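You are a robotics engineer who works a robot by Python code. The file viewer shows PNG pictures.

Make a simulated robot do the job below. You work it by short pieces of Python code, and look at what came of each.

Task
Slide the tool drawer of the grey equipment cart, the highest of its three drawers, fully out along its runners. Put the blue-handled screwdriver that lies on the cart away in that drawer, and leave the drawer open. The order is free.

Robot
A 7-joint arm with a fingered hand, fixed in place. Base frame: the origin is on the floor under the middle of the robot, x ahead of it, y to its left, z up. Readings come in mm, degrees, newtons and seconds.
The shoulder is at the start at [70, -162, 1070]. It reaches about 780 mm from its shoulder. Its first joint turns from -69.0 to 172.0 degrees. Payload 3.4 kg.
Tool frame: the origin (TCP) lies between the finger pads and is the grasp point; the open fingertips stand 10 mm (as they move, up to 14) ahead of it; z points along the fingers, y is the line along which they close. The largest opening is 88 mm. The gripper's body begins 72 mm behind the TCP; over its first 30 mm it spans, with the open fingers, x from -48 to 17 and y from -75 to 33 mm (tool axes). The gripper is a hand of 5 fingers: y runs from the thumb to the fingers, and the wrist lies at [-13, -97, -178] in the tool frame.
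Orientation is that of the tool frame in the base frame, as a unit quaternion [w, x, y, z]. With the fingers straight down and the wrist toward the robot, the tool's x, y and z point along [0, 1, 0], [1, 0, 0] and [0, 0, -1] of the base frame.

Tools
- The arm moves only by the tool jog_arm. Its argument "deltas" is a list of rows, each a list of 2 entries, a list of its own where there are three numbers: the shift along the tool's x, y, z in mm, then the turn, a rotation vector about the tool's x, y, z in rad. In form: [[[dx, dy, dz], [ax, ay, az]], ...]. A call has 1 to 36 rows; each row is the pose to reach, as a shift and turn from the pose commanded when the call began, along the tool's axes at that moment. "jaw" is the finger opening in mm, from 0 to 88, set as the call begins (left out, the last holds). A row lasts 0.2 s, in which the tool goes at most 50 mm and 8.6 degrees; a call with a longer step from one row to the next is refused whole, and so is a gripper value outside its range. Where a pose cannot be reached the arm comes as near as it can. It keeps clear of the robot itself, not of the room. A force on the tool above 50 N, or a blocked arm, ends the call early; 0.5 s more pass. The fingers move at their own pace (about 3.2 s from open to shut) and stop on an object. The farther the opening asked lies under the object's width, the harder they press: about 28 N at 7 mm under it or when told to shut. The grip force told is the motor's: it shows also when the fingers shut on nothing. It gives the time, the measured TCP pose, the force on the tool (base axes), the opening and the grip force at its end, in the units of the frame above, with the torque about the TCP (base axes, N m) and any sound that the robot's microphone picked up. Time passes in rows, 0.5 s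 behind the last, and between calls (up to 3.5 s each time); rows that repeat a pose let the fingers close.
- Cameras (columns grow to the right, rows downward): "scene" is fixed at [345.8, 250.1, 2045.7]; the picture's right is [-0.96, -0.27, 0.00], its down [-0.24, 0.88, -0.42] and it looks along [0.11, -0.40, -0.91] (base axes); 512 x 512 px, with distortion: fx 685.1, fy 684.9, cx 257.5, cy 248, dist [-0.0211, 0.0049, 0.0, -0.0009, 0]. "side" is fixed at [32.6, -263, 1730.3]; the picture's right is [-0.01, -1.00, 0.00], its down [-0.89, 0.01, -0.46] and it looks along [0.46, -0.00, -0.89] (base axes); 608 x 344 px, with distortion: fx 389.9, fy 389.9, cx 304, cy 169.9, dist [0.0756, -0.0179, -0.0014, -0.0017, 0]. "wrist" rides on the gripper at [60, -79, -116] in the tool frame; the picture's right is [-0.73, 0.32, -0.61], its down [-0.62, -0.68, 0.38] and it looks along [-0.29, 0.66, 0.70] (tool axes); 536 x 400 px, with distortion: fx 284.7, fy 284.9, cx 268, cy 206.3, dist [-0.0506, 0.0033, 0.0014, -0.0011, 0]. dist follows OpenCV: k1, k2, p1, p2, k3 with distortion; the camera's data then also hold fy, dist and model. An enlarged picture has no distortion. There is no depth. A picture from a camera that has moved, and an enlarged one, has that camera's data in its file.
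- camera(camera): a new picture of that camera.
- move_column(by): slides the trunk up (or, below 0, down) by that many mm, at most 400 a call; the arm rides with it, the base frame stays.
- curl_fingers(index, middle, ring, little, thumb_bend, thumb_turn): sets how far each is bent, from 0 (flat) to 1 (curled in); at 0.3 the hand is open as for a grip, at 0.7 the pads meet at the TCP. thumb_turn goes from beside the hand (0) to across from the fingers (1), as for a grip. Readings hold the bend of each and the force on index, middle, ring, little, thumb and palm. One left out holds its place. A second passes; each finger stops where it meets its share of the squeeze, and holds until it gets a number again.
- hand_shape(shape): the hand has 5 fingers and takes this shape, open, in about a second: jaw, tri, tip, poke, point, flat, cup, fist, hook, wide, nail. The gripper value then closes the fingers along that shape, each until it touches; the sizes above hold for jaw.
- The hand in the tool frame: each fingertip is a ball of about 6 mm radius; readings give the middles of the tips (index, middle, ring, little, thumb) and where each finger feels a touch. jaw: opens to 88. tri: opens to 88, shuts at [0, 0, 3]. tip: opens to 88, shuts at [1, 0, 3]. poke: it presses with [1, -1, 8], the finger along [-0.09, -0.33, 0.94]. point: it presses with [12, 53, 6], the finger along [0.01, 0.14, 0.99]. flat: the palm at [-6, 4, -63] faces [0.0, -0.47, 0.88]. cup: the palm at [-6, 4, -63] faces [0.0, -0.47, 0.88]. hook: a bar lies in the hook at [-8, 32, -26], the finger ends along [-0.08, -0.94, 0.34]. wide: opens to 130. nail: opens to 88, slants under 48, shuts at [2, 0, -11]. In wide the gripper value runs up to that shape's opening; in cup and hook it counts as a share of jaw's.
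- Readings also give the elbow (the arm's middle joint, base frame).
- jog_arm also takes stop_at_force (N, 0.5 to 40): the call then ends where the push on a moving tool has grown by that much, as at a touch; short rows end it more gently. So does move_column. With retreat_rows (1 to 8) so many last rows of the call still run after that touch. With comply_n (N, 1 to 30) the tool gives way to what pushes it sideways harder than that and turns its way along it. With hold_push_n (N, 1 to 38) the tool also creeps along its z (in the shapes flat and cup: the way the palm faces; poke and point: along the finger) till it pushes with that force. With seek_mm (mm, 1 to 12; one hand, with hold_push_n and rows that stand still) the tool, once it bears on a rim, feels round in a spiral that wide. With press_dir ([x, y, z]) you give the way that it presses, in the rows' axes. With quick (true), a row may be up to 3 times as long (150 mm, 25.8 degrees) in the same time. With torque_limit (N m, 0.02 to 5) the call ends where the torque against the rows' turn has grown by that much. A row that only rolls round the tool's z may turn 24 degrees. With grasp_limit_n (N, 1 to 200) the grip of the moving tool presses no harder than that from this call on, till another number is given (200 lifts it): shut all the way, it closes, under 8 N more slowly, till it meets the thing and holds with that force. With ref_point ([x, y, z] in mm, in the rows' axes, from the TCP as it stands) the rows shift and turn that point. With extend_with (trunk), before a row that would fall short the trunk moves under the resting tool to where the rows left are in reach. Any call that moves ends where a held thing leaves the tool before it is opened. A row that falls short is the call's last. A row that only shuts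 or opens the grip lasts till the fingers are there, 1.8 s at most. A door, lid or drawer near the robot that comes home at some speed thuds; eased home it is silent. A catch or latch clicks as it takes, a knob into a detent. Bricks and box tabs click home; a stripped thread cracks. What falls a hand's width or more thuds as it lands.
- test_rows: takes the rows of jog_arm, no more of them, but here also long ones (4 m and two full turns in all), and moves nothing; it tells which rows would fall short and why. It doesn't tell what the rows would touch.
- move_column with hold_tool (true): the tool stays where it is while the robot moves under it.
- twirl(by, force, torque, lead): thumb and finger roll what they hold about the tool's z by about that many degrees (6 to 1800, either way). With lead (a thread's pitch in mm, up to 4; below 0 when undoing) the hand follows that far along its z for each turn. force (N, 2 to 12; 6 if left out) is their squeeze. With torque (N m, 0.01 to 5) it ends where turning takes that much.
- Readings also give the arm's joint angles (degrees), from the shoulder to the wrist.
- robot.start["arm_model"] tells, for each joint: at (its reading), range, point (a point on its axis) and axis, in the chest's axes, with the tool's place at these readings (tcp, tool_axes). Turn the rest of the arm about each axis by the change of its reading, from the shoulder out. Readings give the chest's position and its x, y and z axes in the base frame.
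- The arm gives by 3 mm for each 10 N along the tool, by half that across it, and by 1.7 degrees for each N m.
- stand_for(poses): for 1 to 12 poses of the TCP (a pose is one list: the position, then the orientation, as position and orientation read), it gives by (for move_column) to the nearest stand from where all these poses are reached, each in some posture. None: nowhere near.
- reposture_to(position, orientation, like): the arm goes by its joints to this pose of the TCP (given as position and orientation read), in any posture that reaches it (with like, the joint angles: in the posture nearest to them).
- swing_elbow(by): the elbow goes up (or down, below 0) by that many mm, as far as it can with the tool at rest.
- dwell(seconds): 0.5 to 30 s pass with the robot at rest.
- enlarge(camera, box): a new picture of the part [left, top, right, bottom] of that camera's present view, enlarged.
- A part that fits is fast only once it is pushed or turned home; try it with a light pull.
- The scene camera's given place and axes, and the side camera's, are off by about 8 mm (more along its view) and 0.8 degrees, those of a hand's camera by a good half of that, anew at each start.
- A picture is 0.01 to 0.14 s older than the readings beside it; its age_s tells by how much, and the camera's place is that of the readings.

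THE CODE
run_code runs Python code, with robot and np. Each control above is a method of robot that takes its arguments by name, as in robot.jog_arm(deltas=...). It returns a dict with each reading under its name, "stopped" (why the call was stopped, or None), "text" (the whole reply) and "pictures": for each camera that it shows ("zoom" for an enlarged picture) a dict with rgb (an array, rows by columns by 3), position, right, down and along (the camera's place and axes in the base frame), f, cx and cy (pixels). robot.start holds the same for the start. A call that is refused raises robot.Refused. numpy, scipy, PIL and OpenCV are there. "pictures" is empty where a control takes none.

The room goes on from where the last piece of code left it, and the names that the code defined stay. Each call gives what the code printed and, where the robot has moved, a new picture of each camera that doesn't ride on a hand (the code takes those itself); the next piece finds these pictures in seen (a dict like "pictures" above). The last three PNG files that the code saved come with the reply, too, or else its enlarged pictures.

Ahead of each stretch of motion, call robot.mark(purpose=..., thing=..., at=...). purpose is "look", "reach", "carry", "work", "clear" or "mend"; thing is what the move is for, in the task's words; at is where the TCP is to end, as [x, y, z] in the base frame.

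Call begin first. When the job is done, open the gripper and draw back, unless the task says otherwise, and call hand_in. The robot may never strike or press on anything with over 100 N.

Request:
begin()

```text
The code runs in /workdir/runs/start0.
time: 0.0
position: [318.3, -445.4, 968.9]
orientation: [0.0, 0.706, 0.708, 0.0]
contact_force: [0.4, 0.0, 0.4]
torque: [-0.01, -0.02, -0.03]
opening: 88.0
gripper_force: 0.1
shape: jaw
bend: [0.3, 0.3, 0.3, 0.3, 0.3, 0.97]
finger forces: [0.0, 0.0, 0.0, 0.0, 0.0, 0.1]
fingertips: [[5.1, 48.7, 2.6], [-9.6, 50.3, 3.1], [-22.9, 49.5, -0.7], [-35.7, 47.4, -16.1], [0.5, -50.0, 0.8]]
joint angles: [-61.5, 67.4, 89.2, 119.3, 88.5, -80.9, 6.7]
elbow: [-12.2, -455.5, 1025.1]
trunk travel left (down, up): [-556.0, 384.0]
chest position: [-0.4, -3.3, 1070.6]
chest axes: [[1.0, 0.0004, 0.0004], [-0.0004, 1.0, 0.0025], [-0.0004, -0.0025, 1.0]]
at 0 s; pictures: scene, side
```

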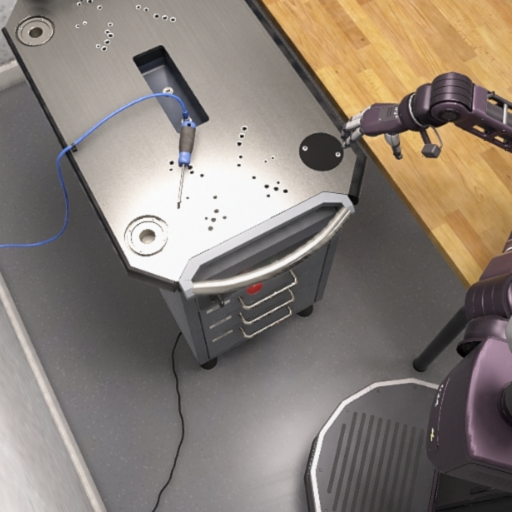

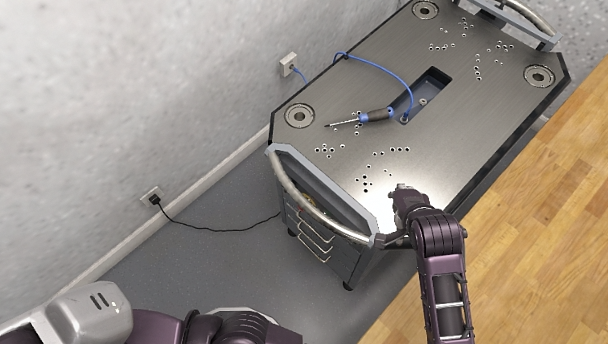

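```python
print(robot.start.keys())
print(robot.start['arm_model'])
for k,v in robot.start['pictures'].items():
    print(k,{a:b for a,b in v.items() if a!='rgb'})
from PIL import Image
z1=robot.enlarge(camera='scene',box=[165,190,365,390])['pictures']['zoom']
z2=robot.enlarge(camera='side',box=[250,140,400,290])['pictures']['zoom']
z3=robot.enlarge(camera='scene',box=[120,85,250,215])['pictures']['zoom']
for i,z in enumerate([z1,z2,z3]):
    print(z['rgb'].shape,{a:b for a,b in z.items() if a!='rgb'})
    Image.fromarray(z['rgb']).save(f'z{i}.png')
```

```text
dict_keys(['stopped', 'text', 'time', 'position', 'orientation', 'contact_force', 'torque', 'opening', 'gripper_force', 'shape', 'bend', 'finger forces', 'fingertips', 'joint angles', 'elbow', 'trunk travel left (down, up)', 'chest position', 'chest axes', 'pictures', 'arm_model'])
{'at': [-61.47, 67.44, 89.2, 119.29, 88.52, -80.92, 6.65], 'range': [[-66.0, 170.0], [-23.0, 147.0], [-147.0, 147.0], [2.0, 144.0], [-164.0, 164.0], [-81.0, 81.0], [-172.0, 172.0]], 'point': [[70.5, -92.4, 0.2], [70.5, -158.9, 0.4], [39.2, -244.6, -16.4], [-10.4, -455.3, -43.2], [66.0, -473.7, -3.1], [222.0, -452.7, 79.1], [255.1, -452.9, 35.1]], 'axis': [[0.0, -1.0, 0.0025], [-0.4772, 0.0022, 0.8788], [-0.3372, -0.9239, -0.1808], [-0.4658, -0.0031, 0.8849], [0.8785, 0.1184, 0.4628], [0.0942, -0.9927, 0.0751], [0.6012, -0.0035, -0.7991]], 'slides': [False, False, False, False, False, False, False], 'tcp': [318.7, -440.9, -98.9], 'tool_axes': [[-0.0016, 1.0, -0.0055], [1.0, 0.0016, -0.0008], [-0.0008, -0.0055, -1.0]]}
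scene {'position': array([ 345.8,  250.1, 2045.7]), 'right': array([-0.9635, -0.2677,  0.    ]), 'down': array([-0.2432,  0.8754, -0.4177]), 'along': array([ 0.1118, -0.4024, -0.9086]), 'f': 685.1, 'cx': 257.5, 'cy': 248.0, 'fy': 684.9, 'dist': array([-0.0211,  0.0049,  0.    , -0.0009,  0.    ]), 'model': 'radial', 'age_s': 0.089}
wrist {'position': array([ 240. , -386.9, 1085.3]), 'right': array([ 0.3243, -0.7253,  0.6074]), 'down': array([-0.6807, -0.6248, -0.3825]), 'along': array([ 0.6568, -0.2894, -0.6963]), 'f': 284.7, 'cx': 268.0, 'cy': 206.3, 'fy': 284.9, 'dist': array([-0.0506,  0.0033,  0.0014, -0.0011,  0.    ]), 'model': 'radial', 'age_s': 0.096}
side {'position': array([  32.6, -263. , 1730.3]), 'right': array([-0.0057, -1.    ,  0.    ]), 'down': array([-0.8883,  0.005 , -0.4593]), 'along': array([ 0.4593, -0.0026, -0.8883]), 'f': 389.9, 'cx': 304.0, 'cy': 169.9, 'fy': 389.9, 'dist': array([ 0.0756, -0.0179, -0.0014, -0.0017,  0.    ]), 'model': 'radial', 'age_s': 0.108}
(512, 512, 3) {'position': array([ 345.8,  250.1, 2045.7]), 'right': array([-0.9635, -0.2677,  0.    ]), 'down': array([-0.2432,  0.8754, -0.4177]), 'along': array([ 0.1118, -0.4024, -0.9086]), 'f': 1750.0, 'cx': 236.5, 'cy': 148.4, 'age_s': 0.089}
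(346, 608, 3) {'position': array([  32.6, -263. , 1730.3]), 'right': array([-0.0057, -1.    ,  0.    ]), 'down': array([-0.8883,  0.005 , -0.4593]), 'along': array([ 0.4593, -0.0026, -0.8883]), 'f': 902.7, 'cx': 255.5, 'cy': 69.1, 'age_s': 0.108}
(512, 512, 3) {'position': array([ 345.8,  250.1, 2045.7]), 'right': array([-0.9635, -0.2677,  0.    ]), 'down': array([-0.2432,  0.8754, -0.4177]), 'along': array([ 0.1118, -0.4024, -0.9086]), 'f': 2691.6, 'cx': 541.0, 'cy': 641.6, 'age_s': 0.089}
at 0 s; pictures: z0.png, z1.png, z2.png
```

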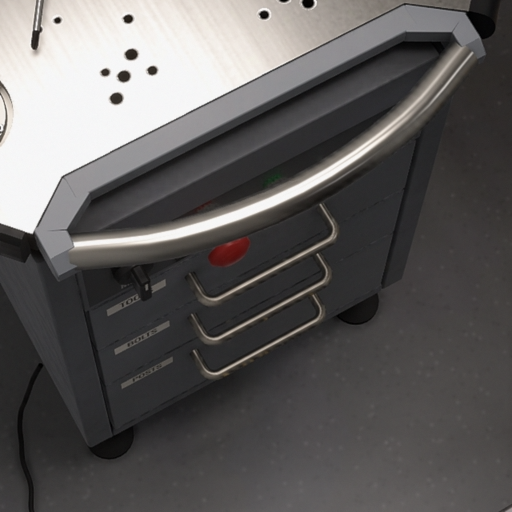

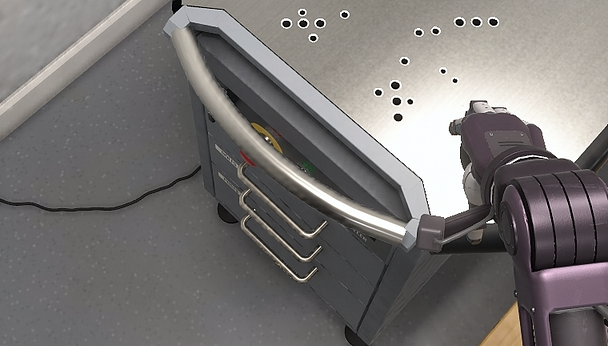

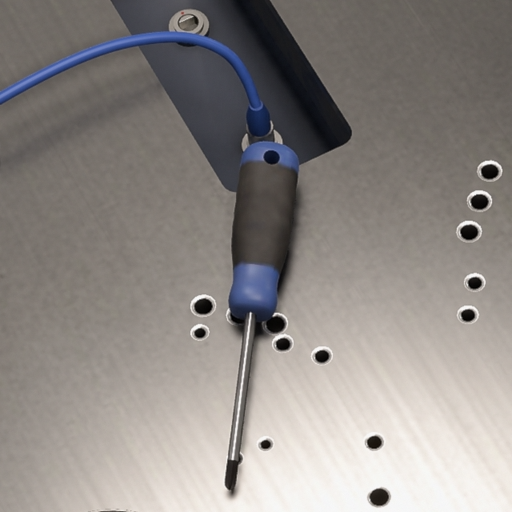

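```python
def zoom(cam,box,name=None,scale=1):
    z=robot.enlarge(camera=cam,box=box)['pictures']['zoom']
    if name:
        im=Image.fromarray(z['rgb'])
        if scale!=1: im=im.resize((int(im.width*scale),int(im.height*scale)),Image.LANCZOS)
        im.save(name)
    return z
A=zoom('scene',[220,255,310,345],'a.png',2)
B=zoom('side',[255,190,375,258+10],'b.png',2)
W=robot.camera(camera='wrist')['pictures']['wrist']
Image.fromarray(W['rgb']).resize((1072,800),Image.LANCZOS).save('w.png')
for z in (A,B): print(z['rgb'].shape,z['f'],z['cx'],z['cy'])
```

```text
(512, 512, 3) 3891.8 213.3 -39.9
(346, 608, 3) 1735.5 254.9 -89.6
at 0 s; pictures: a.png, b.png, w.png
```

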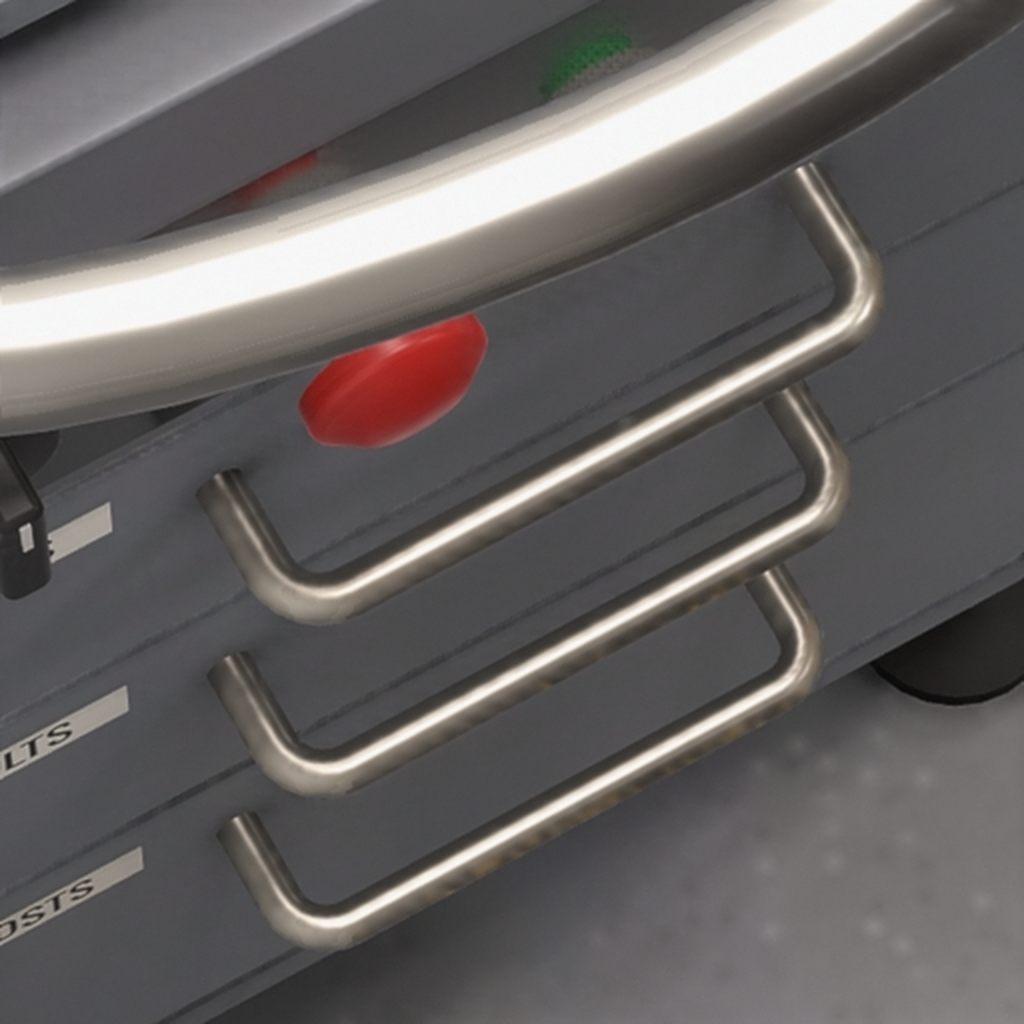

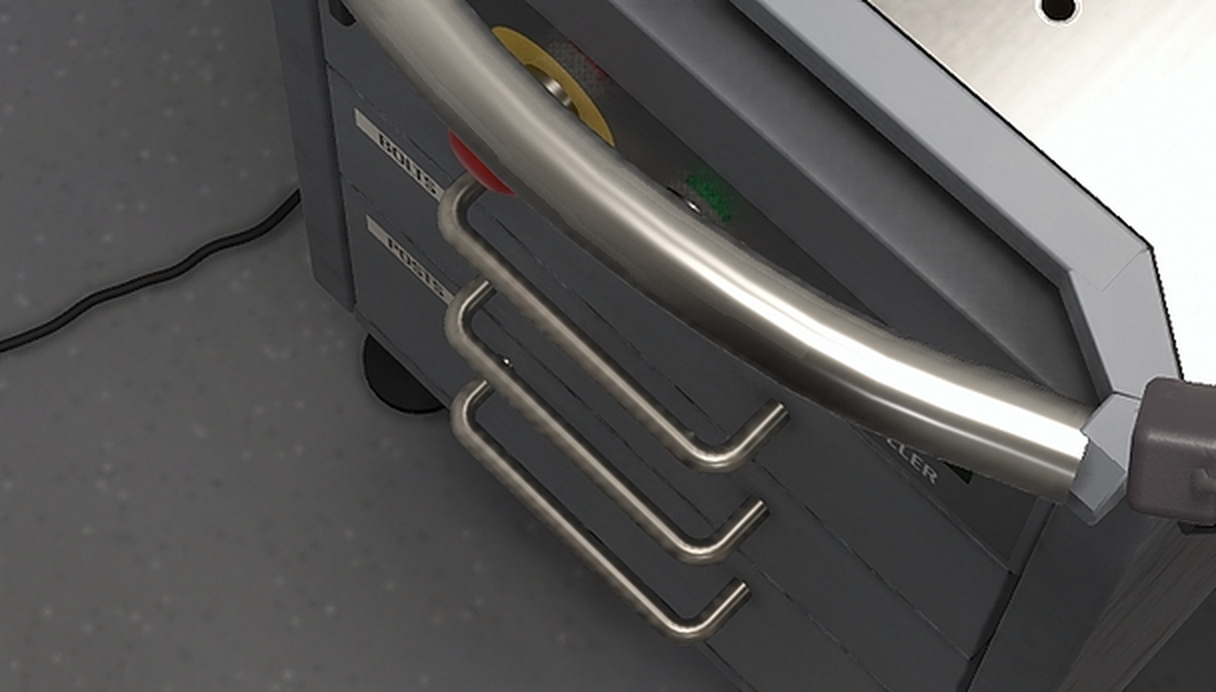

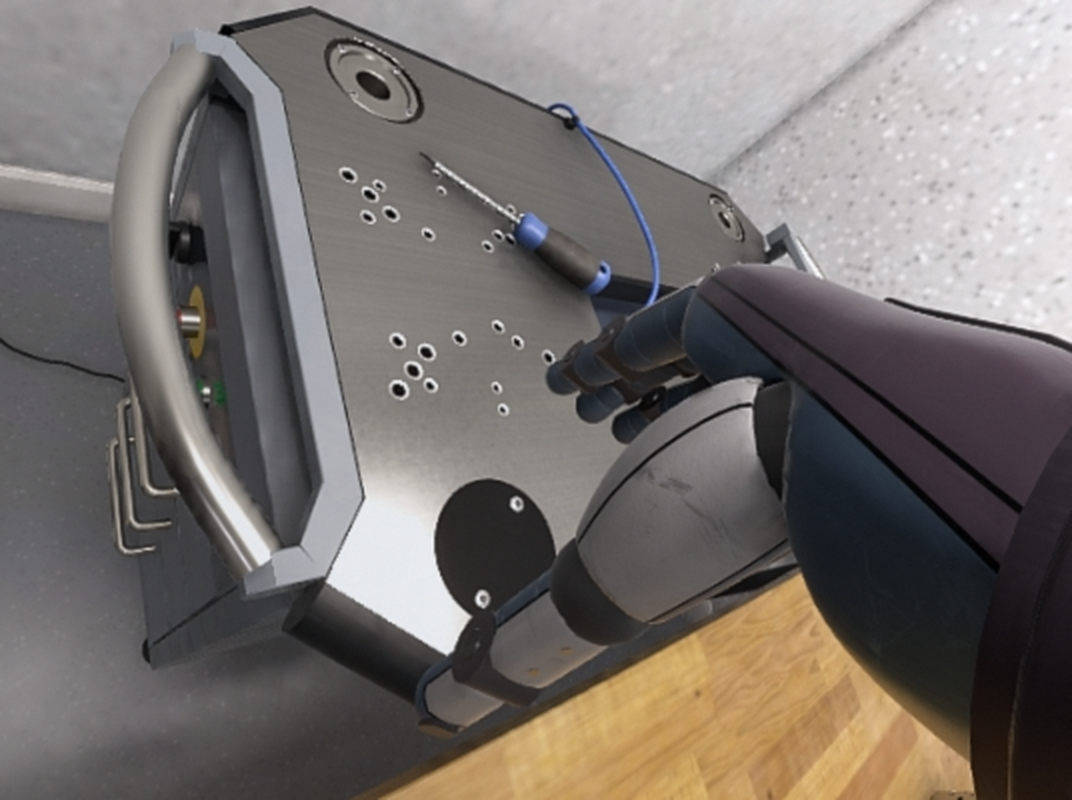

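```python
import cv2
from scipy.spatial.transform import Rotation as Rot
def ray(c,u,v):
    if 'dist' in c and c['dist'] is not None:
        K=np.array([[c['f'],0,c['cx']],[0,c.get('fy',c['f']),c['cy']],[0,0,1]])
        x,y=cv2.undistortPoints(np.array([[[u,v]]],float),K,np.array(c['dist'],float))[0,0]
    else:
        x=(u-c['cx'])/c['f'];y=(v-c['cy'])/c['f']
    d=x*np.array(c['right'])+y*np.array(c['down'])+np.array(c['along'])
    return np.array(c['position'],float),d/np.linalg.norm(d)
def tri(*rs):
    M=np.zeros((3,3));b=np.zeros(3)
    for o,d in rs:
        P=np.eye(3)-np.outer(d,d);M+=P;b+=P@o
    p=np.linalg.solve(M,b)
    return p,[round(float(np.linalg.norm(np.cross(p-o,d))),1) for o,d in rs]
def onz(r,z):
    o,d=r;return o+d*(z-o[2])/d[2]
def proj(c,p):
    q=np.array(p,float)-c['position']
    X=np.array([q@c['right'],q@c['down'],q@c['along']])
    if 'dist' in c:
        K=np.array([[c['f'],0,c['cx']],[0,c.get('fy',c['f']),c['cy']],[0,0,1]])
        return cv2.projectPoints(X[None],np.zeros(3),np.zeros(3),K,np.array(c['dist'],float))[0][0,0]
    return np.array([c['cx']+c['f']*X[0]/X[2],c['cy']+c['f']*X[1]/X[2]])
np.set_printoptions(precision=2,suppress=True,linewidth=150)
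print(tri(ray(A,803/2,170/2),ray(B,781/2,410/2)))
print(tri(ray(A,228/2,660/2),ray(B,487/2,285/2)))
print(tri(ray(A,238/2,822/2),ray(B,483/2,385/2)))
S1=zoom('scene',[150,105,300,255],'s1.png',2)
S2=zoom('side',[290,90,490,203],'s2.png',2)
S3=zoom('wrist',[150,65,330,215],'s3.png',2)
for z in (S1,S2,S3): print(z['rgb'].shape,z['f'],z['cx'],z['cy'])
```

```text
(array([ 426.79, -371.52,  538.13]), [16.5, 16.5])
(array([ 520.99, -269.29,  424.05]), [22.7, 22.7])
(array([ 518.93, -267.96,  311.07]), [25.1, 25.1])
(512, 512, 3) 2334.6 366.5 488.1
(346, 608, 3) 1196.1 44.0 244.0
(396, 536, 3) 734.9 341.9 373.0
at 0 s; pictures: s1.png, s2.png, s3.png
```

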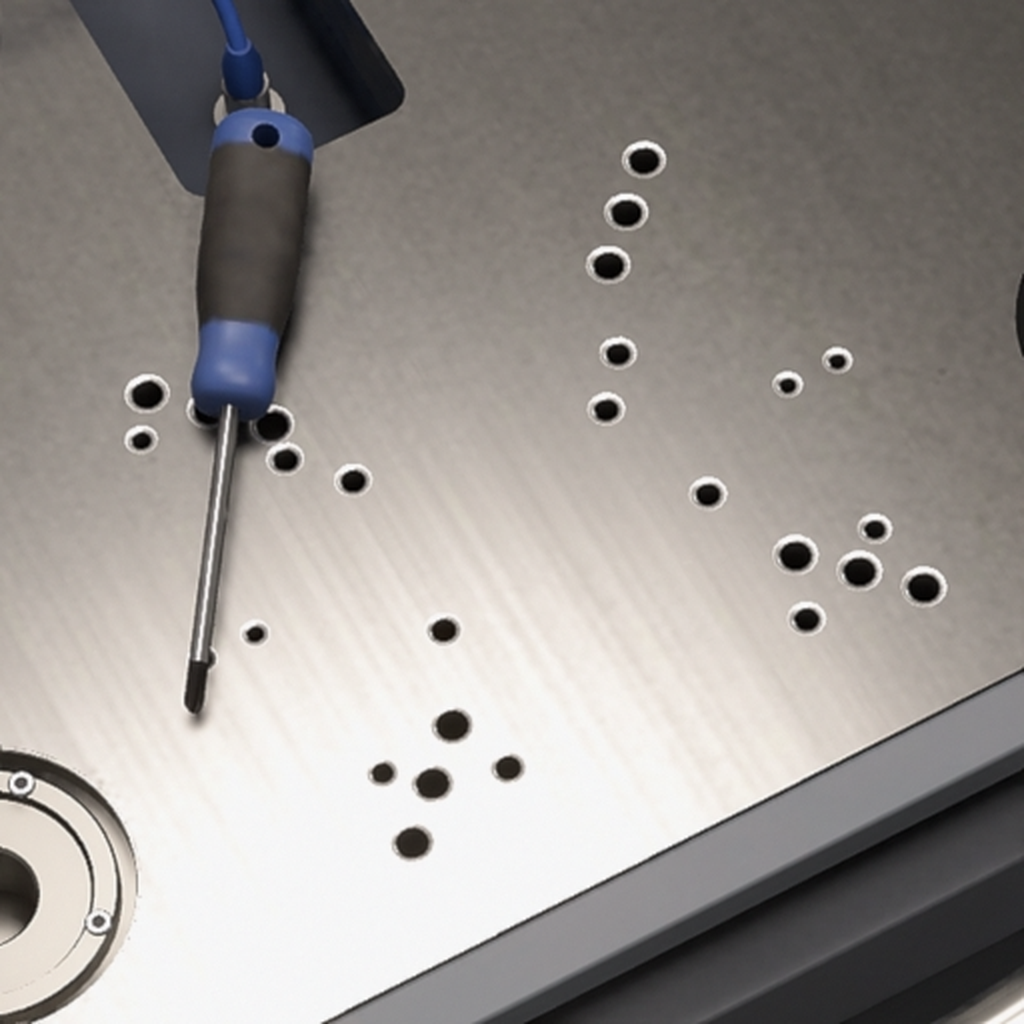

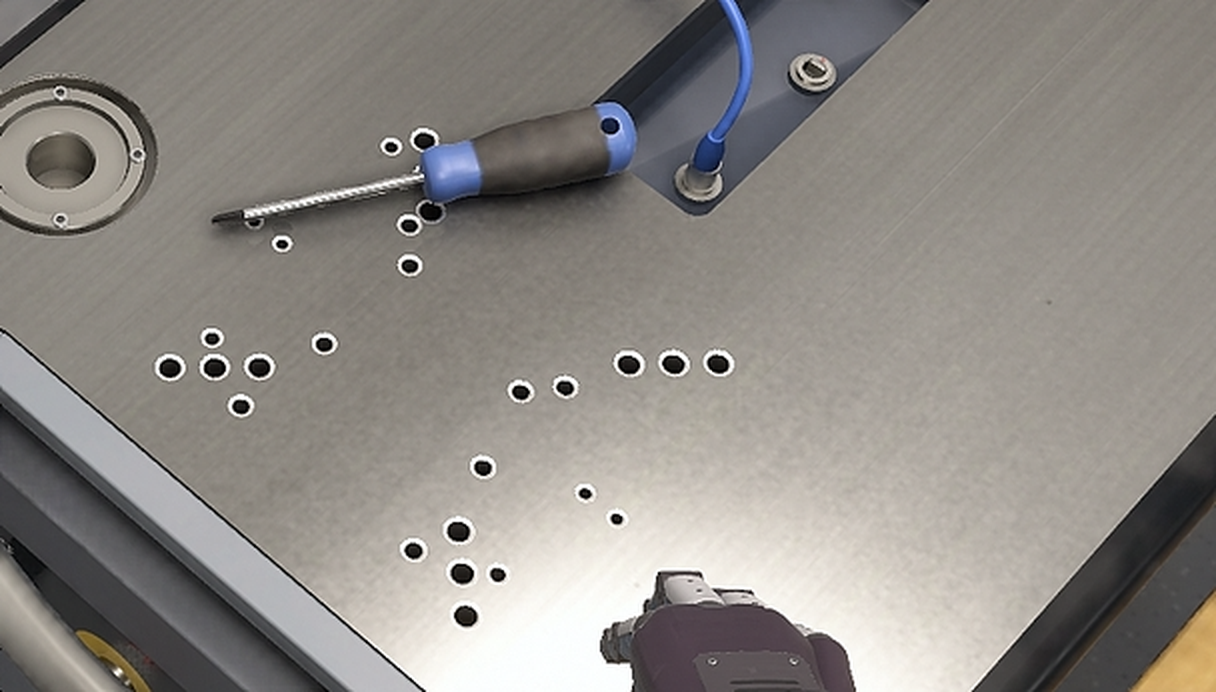

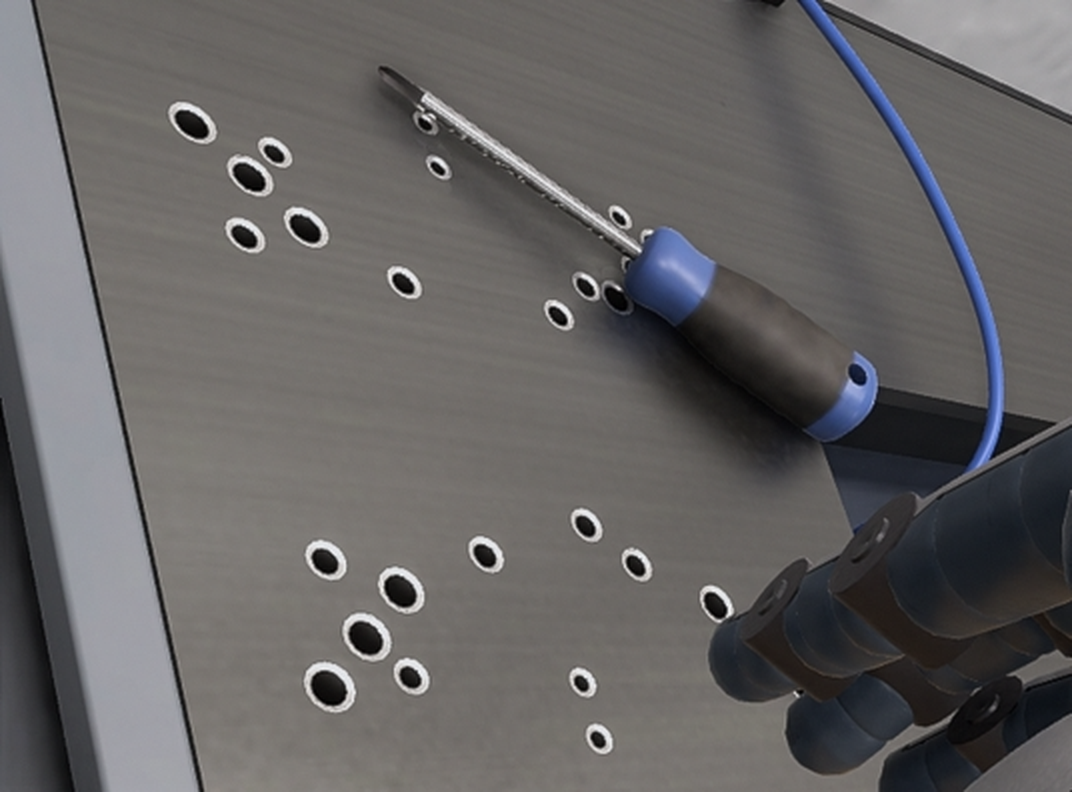

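```python
from scipy.optimize import least_squares
def nrm(c,u,v,s=1):
    # u,v in picture upscaled by s
    u=(u+0.5)/s-0.5; v=(v+0.5)/s-0.5
    if 'dist' in c:
        K=np.array([[c['f'],0,c['cx']],[0,c.get('fy',c['f']),c['cy']],[0,0,1]])
        return cv2.undistortPoints(np.array([[[u,v]]],float),K,np.array(c['dist'],float))[0,0]
    return np.array([(u-c['cx'])/c['f'],(v-c['cy'])/c['f']])
holes={ # scene, side, wrist
'h1':((412,843),(169,367),(192,122)),
'h2':((432,783),(214,367),(250,175)),
'h3':((452,725),(259,367),(305,227)),
'h4':((383,773),(212,338),(274,152)),
'h5':((508,767),(240,405),(244,235)),
'h6':((443,629),(324,343),(404,282)),
'h7':((255,633),(282,243),(438,167)),
'h8':((352,480),(409,265),(558,315)),
'h9':((285,459),(409,224),(586,286)),
'h10':((141,439),(391,146),(620,216)),
'h11':((606,409),(520,391),(586,524)),
'h12':((618,353),(565,386),(636,564)),
'h13':((608,264),(629,363),(716,603)),
'h14':((708,493),(483,467),(485,554)),
'h15':((795,554),(458,530),(401,590)),
'h16':((859,570),(462,572),(366,637)),
'h17':((923,586),(465,615),(329,686)),
'h18':((806,618),(413,550),(325,560)),
'h19':((874,528),(497,574),(411,676)),
'h20':((787,384),(585,493),(582,682)),
'h21':((837,360),(617,518),(599,738)),
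'h22':((643,159),(718,363),None),
}
obs=[] # (pointname, camname, camdata, normalized xy, sigma)
for k,t in holes.items():
    for cn,c,uv in zip(('scene','side','wrist'),(S1,S2,S3),t):
        if uv: obs.append((k,cn,c,nrm(c,*uv,2),0.6/c['f']))
def add(k,cn,c,u,v,s=2,sig=1.5): obs.append((k,cn,c,nrm(c,u,v,s),sig/c['f']))
add('r1R','scene',A,803,170,2,3);add('r1R','side',B,781,410)
add('r2L','scene',A,228,660,2,3);add('r2L','side',B,487,285)
add('r3L','scene',A,238,822,2,3);add('r3L','side',B,483,385)
T1=zoom('scene',[0,0,200,200],'t1.png',2)
T2=zoom('side',[390,0,590,113],'t2.png',2)
T3=zoom('wrist',[30,170,170,300],'t3.png',2)
```

```text
at 0 s; pictures: t1.png, t2.png, t3.png
```

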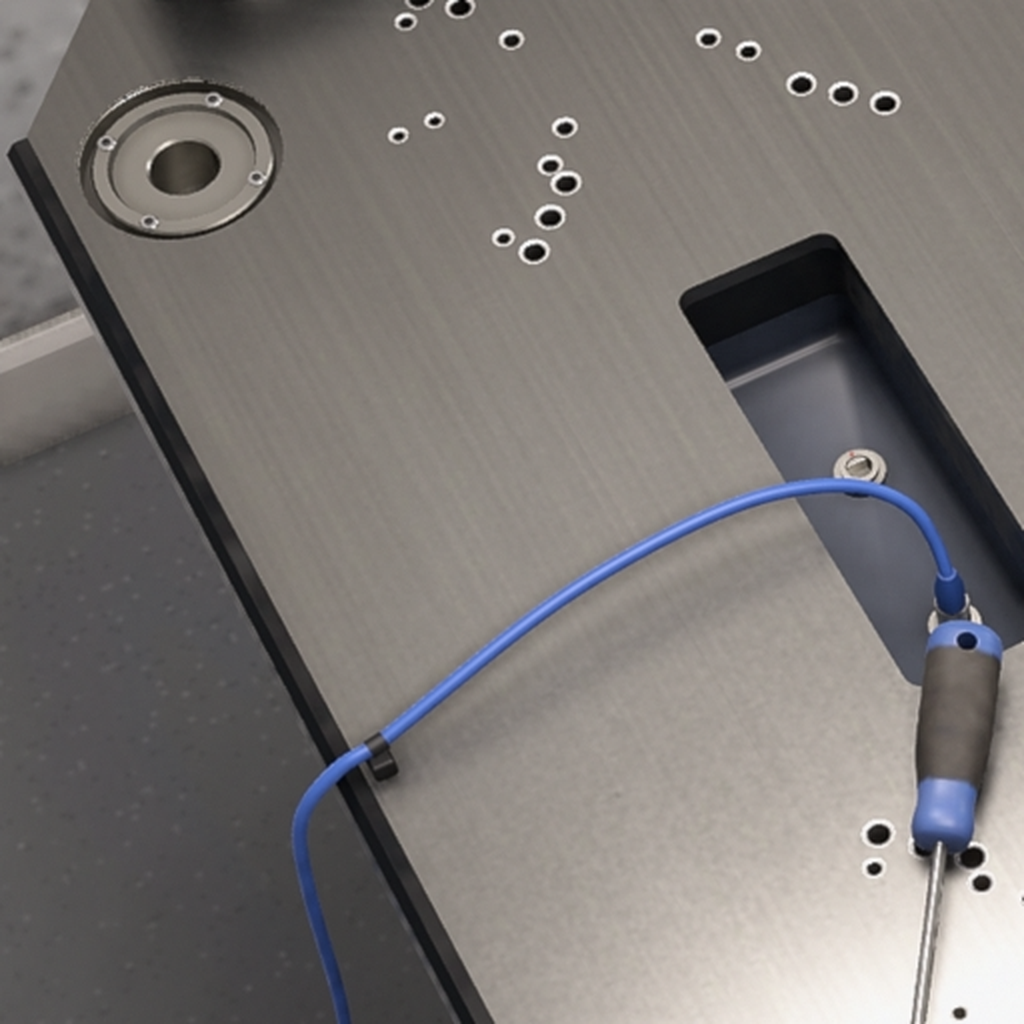

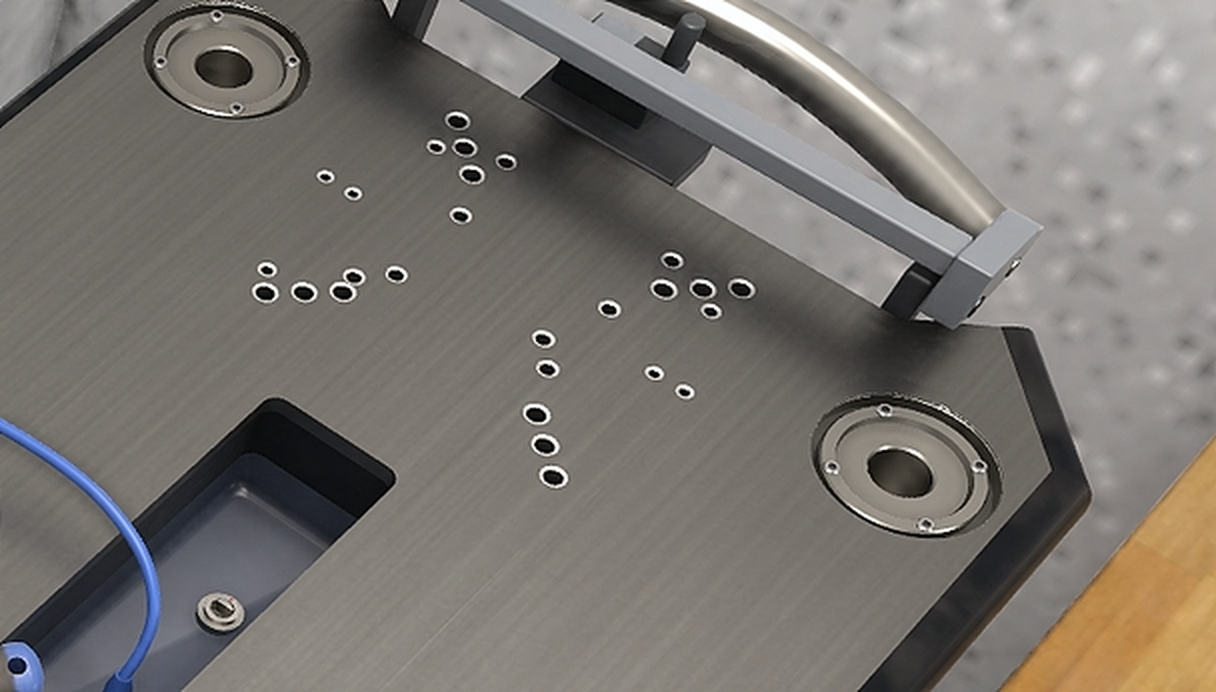

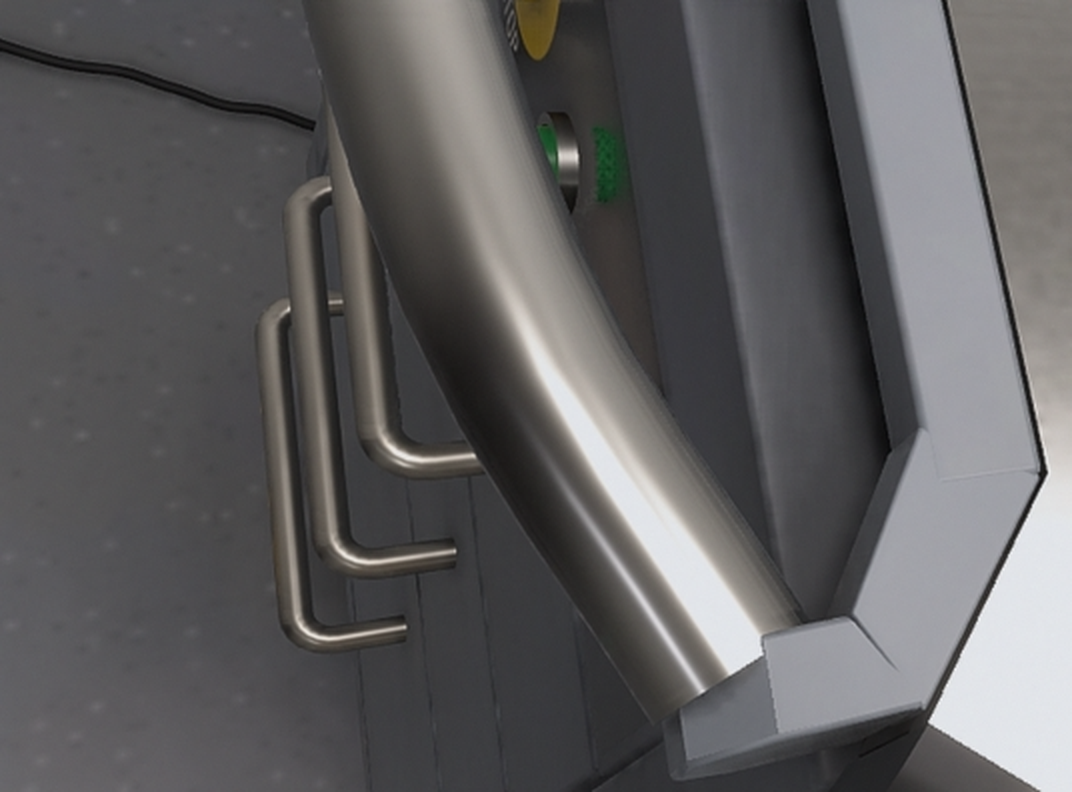

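```python
far={'hf1':((511,40),(460,215)),'hf2':((398,135),(325,176)),'hf3':((434,120),(353,193)),'hf4':((565,127),(396,274)),
'hf5':((534,251),(265,292)),'hf6':((503,237),(267,269)),'hf7':((708,38),(543,338)),'hf8':((748,50),(548,368)),'hf9':((801,84),(536,413)),'hf10':((884,102),(553,476))}
for k,(a,b) in far.items():
    add(k,'scene',T1,*a,2,0.6);add(k,'side',T2,*b,2,0.6)
add('r2R','side',B,759,505);add('r2R','wrist',T3,456,553)
add('r3R','side',B,742,584);add('r3R','wrist',T3,407,628)
# handle corners (centre of bend)
add('c1R','scene',A,853,310,2,3);add('c1R','side',B,714,461,2,2);add('c1R','wrist',T3,387,450,2,2)
add('c2R','scene',A,823,503,2,3);add('c2R','side',B,698,552,2,2);add('c2R','wrist',T3,340,556,2,2)
add('c3R','scene',A,795,672,2,3);add('c3R','side',B,685,631,2,2);add('c3R','wrist',T3,302,632,2,2)
add('c1L','scene',A,305,598,2,3);add('c1L','side',B,450,215,2,2)
add('c2L','scene',A,308,772,2,3);add('c2L','side',B,456,322,2,2)
add('c3L','scene',A,315,927,2,3);add('c3L','side',B,461,421,2,2)
def camR(c): 
    M=np.array([c['right'],c['down'],c['along']],float).T
    U,_,Vt=np.linalg.svd(M);return U@Vt
CN=['scene','side','wrist']
def fixed_cam(cn,c,corr):
    R=camR(c);e=corr[cn]
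    return np.array(c['position'],float)+R@e[:3],R@Rot.from_rotvec(e[3:]).as_matrix()
known={}  # name -> (xyz, sigma)
def bundle():
    names=sorted({o[0] for o in obs})
    P0=[]
    for n in names:
        if n in known: P0.append(known[n][0]);continue
        rs=[]
        for k,cn,c,xy,s in obs:
            if k==n:
                d=camR(c)@np.r_[xy,1];rs.append((np.array(c['position'],float),d/np.linalg.norm(d)))
        P0.append(tri(*rs)[0])
    x0=np.r_[np.zeros(18),np.mean([p[2] for n,p in zip(names,P0) if n[0]=='h']),np.ravel(P0)]
    idx={n:i for i,n in enumerate(names)}
    Rs=[camR(o[2]) for o in obs]
    def res(x):
        corr={cn:x[6*i:6*i+6] for i,cn in enumerate(CN)}
        dR={cn:Rot.from_rotvec(corr[cn][3:]).as_matrix() for cn in CN}
        P=x[19:].reshape(-1,3);r=[]
        for (k,cn,c,xy,s),R in zip(obs,Rs):
            o=c['position']+R@corr[cn][:3]
            q=(R@dR[cn]).T@(P[idx[k]]-o);r+=list((q[:2]/q[2]-xy)/s)
        for cn in CN:
            f=0.55 if cn=='wrist' else 1
            r+=list(corr[cn][:3]/(np.array([4,4,7])*f));r+=list(corr[cn][3:]/(np.radians(0.5)*f))
        for n in names:
            if n[0]=='h': r.append((P[idx[n],2]-x[18])/0.3)
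            if n in known: r+=list((P[idx[n]]-known[n][0])/known[n][1])
        return np.array(r)
    s=least_squares(res,x0,x_scale='jac')
    x=s.x
    cov=np.linalg.inv(s.jac.T@s.jac);sd=np.sqrt(np.diag(cov))
    print('cost',2*s.cost,'n',len(s.fun)-len(x),'top z',x[18],sd[18])
    corr={cn:x[6*i:6*i+6] for i,cn in enumerate(CN)}
    for cn in CN: print(cn,corr[cn][:3],np.degrees(corr[cn][3:]))
    return corr,{n:x[19+3*i:22+3*i] for n,i in idx.items()},{n:sd[19+3*i:22+3*i] for n,i in idx.items()}
corr,PT,SD=bundle()
for n in PT:
    if n[0]!='h' or n in('h1','h17','hf1'): print(n,PT[n],SD[n])
```

```text
cost 99.48202795232282 n 122 top z 780.6663923100213 4.107880739957814
scene [-2.07 -2.12 -3.76] [-1.35  0.26 -0.25]
side [-1.53 -1.    9.27] [ 0.28 -0.34  0.13]
wrist [-0.26  1.07 -2.79] [ 0.51  0.58 -0.06]
c1L [ 500.54 -233.46  524.39] [4.16 3.07 7.43]
c1R [ 407.54 -326.29  522.48] [3.7  2.83 6.66]
c2L [ 500.94 -233.01  405.09] [4.46 3.29 8.76]
c2R [ 408.03 -326.25  400.17] [3.94 3.04 7.96]
c3L [ 500.07 -232.99  282.08] [ 4.78  3.52 10.29]
c3R [ 408.21 -325.49  279.66] [4.2  3.27 9.37]
h1 [ 592.94 -295.04  780.65] [3.86 2.64 4.11]
h17 [ 467.64 -420.53  780.73] [3.38 2.64 4.11]
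hf1 [1018.83 -778.51  780.66] [6.79 5.19 4.12]
r1R [ 425.52 -352.37  525.58] [3.86 3.08 7.24]
r2L [ 520.53 -248.71  405.97] [4.55 3.22 8.36]
r2R [ 429.52 -352.45  395.14] [ 5.56  3.08 15.66]
r3L [ 518.74 -246.22  288.87] [4.85 3.43 9.75]
r3R [ 429.24 -352.26  278.45] [ 5.9   3.29 18.79]
at 0 s; pictures: none, as the robot has not moved
```

```python
def cray(cn,c,u,v,s=2):
    o,R=fixed_cam(cn,c,corr);d=R@np.r_[nrm(c,u,v,s),1];return o,d/np.linalg.norm(d)
def cproj(cn,c,p,s=1):
    o,R=fixed_cam(cn,c,corr);X=R.T@(np.array(p,float)-o)
    if 'dist' in c:
        K=np.array([[c['f'],0,c['cx']],[0,c.get('fy',c['f']),c['cy']],[0,0,1]])
        uv=cv2.projectPoints(X[None],np.zeros(3),np.zeros(3),K,np.array(c['dist'],float))[0][0,0]
    else: uv=np.array([c['cx']+c['f']*X[0]/X[2],c['cy']+c['f']*X[1]/X[2]])
    return (uv+0.5)*s-0.5
def Rq(q): return Rot.from_quat([q[1],q[2],q[3],q[0]]).as_matrix()
def qR(R):
    q=Rot.from_matrix(R).as_quat();return [float(q[3]),float(q[0]),float(q[1]),float(q[2])]
from PIL import ImageDraw
def overlay(cn,c,pts,name,s=2,r=4):
    im=Image.fromarray(c['rgb']);im=im.resize((im.width*s,im.height*s),Image.LANCZOS);d=ImageDraw.Draw(im)
    for i,p in enumerate(pts):
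        u,v=cproj(cn,c,p,s);d.ellipse([u-r,v-r,u+r,v+r],outline=(0,255,0));d.text((u+6,v),str(i),fill=(255,255,0))
    im.save(name)
st=robot.start
tips=[np.array(st['position'])+Rq(st['orientation'])@np.array(t) for t in st['fingertips']]
wr=np.array(st['position'])+Rq(st['orientation'])@np.array([-13,-97,-178])
H1=zoom('scene',[330,60,480,210]);overlay('scene',H1,tips+[wr,W['position']],'h1.png')
H2=zoom('side',[350,170,490,260]);overlay('side',H2,tips+[wr,W['position']],'h2.png')
overlay('wrist',W,tips,'h3.png')
```

```text
at 0 s; pictures: h1.png, h2.png, h3.png
```

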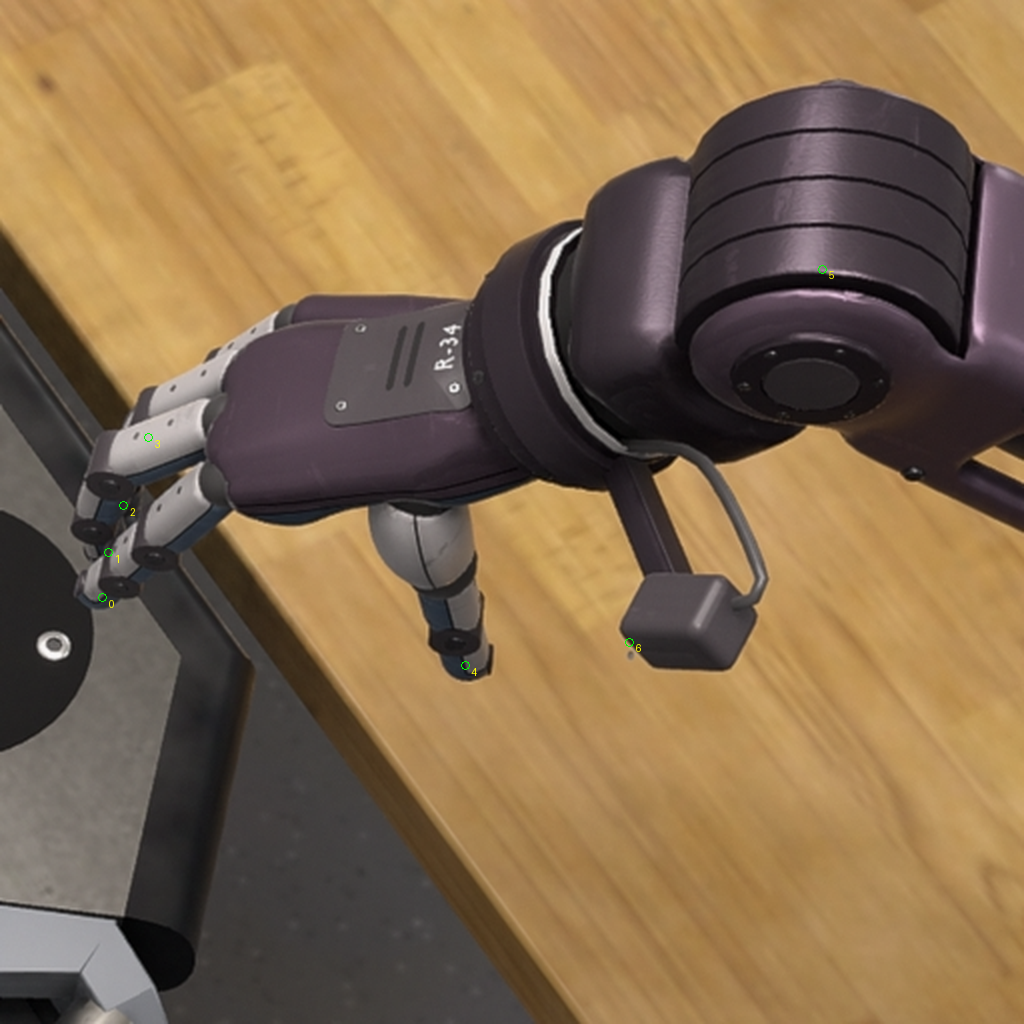

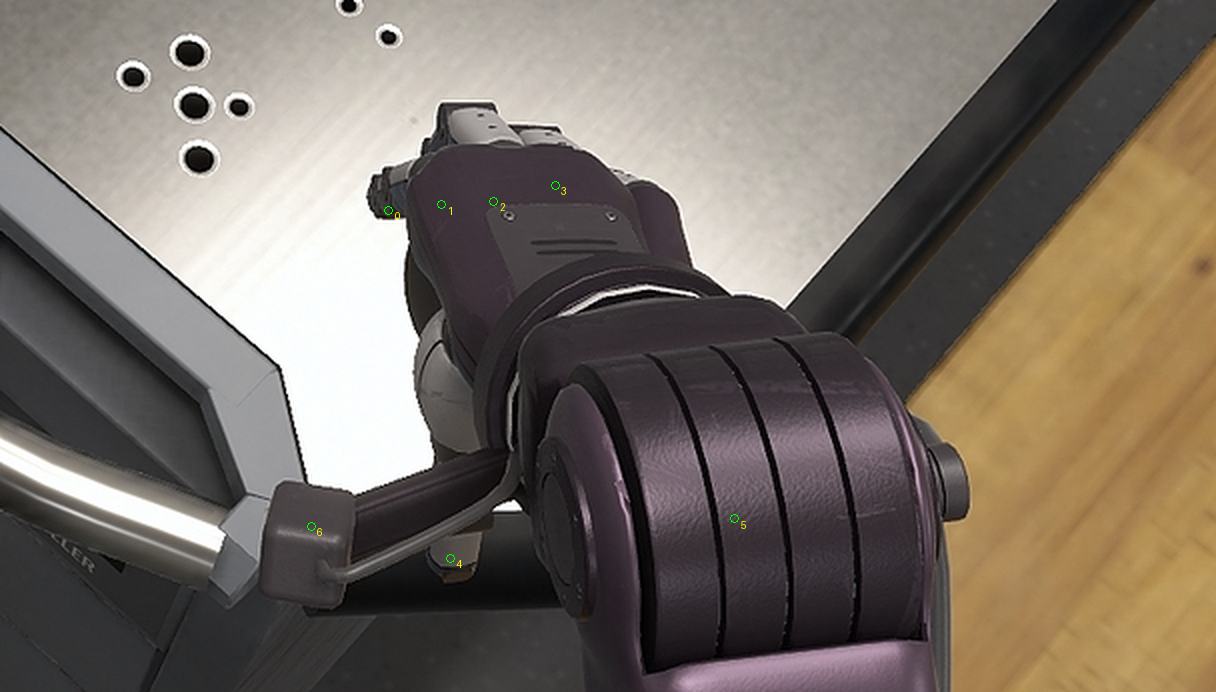

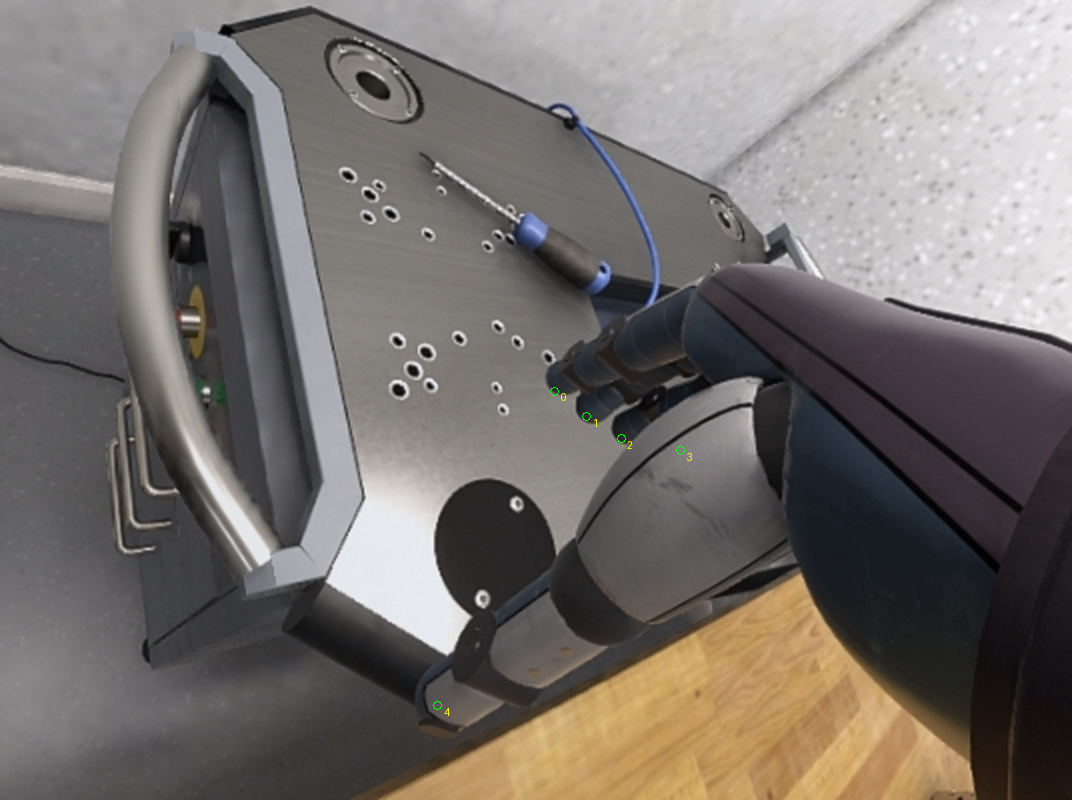

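```python
F1=zoom('scene',[0,0,512,512],'f1.png',2)
F2=zoom('side',[0,0,608,344],'f2.png',2)
F3=zoom('scene',[256,256,512,512],'f3.png',2)
```

```text
at 0 s; pictures: f1.png, f2.png, f3.png
```

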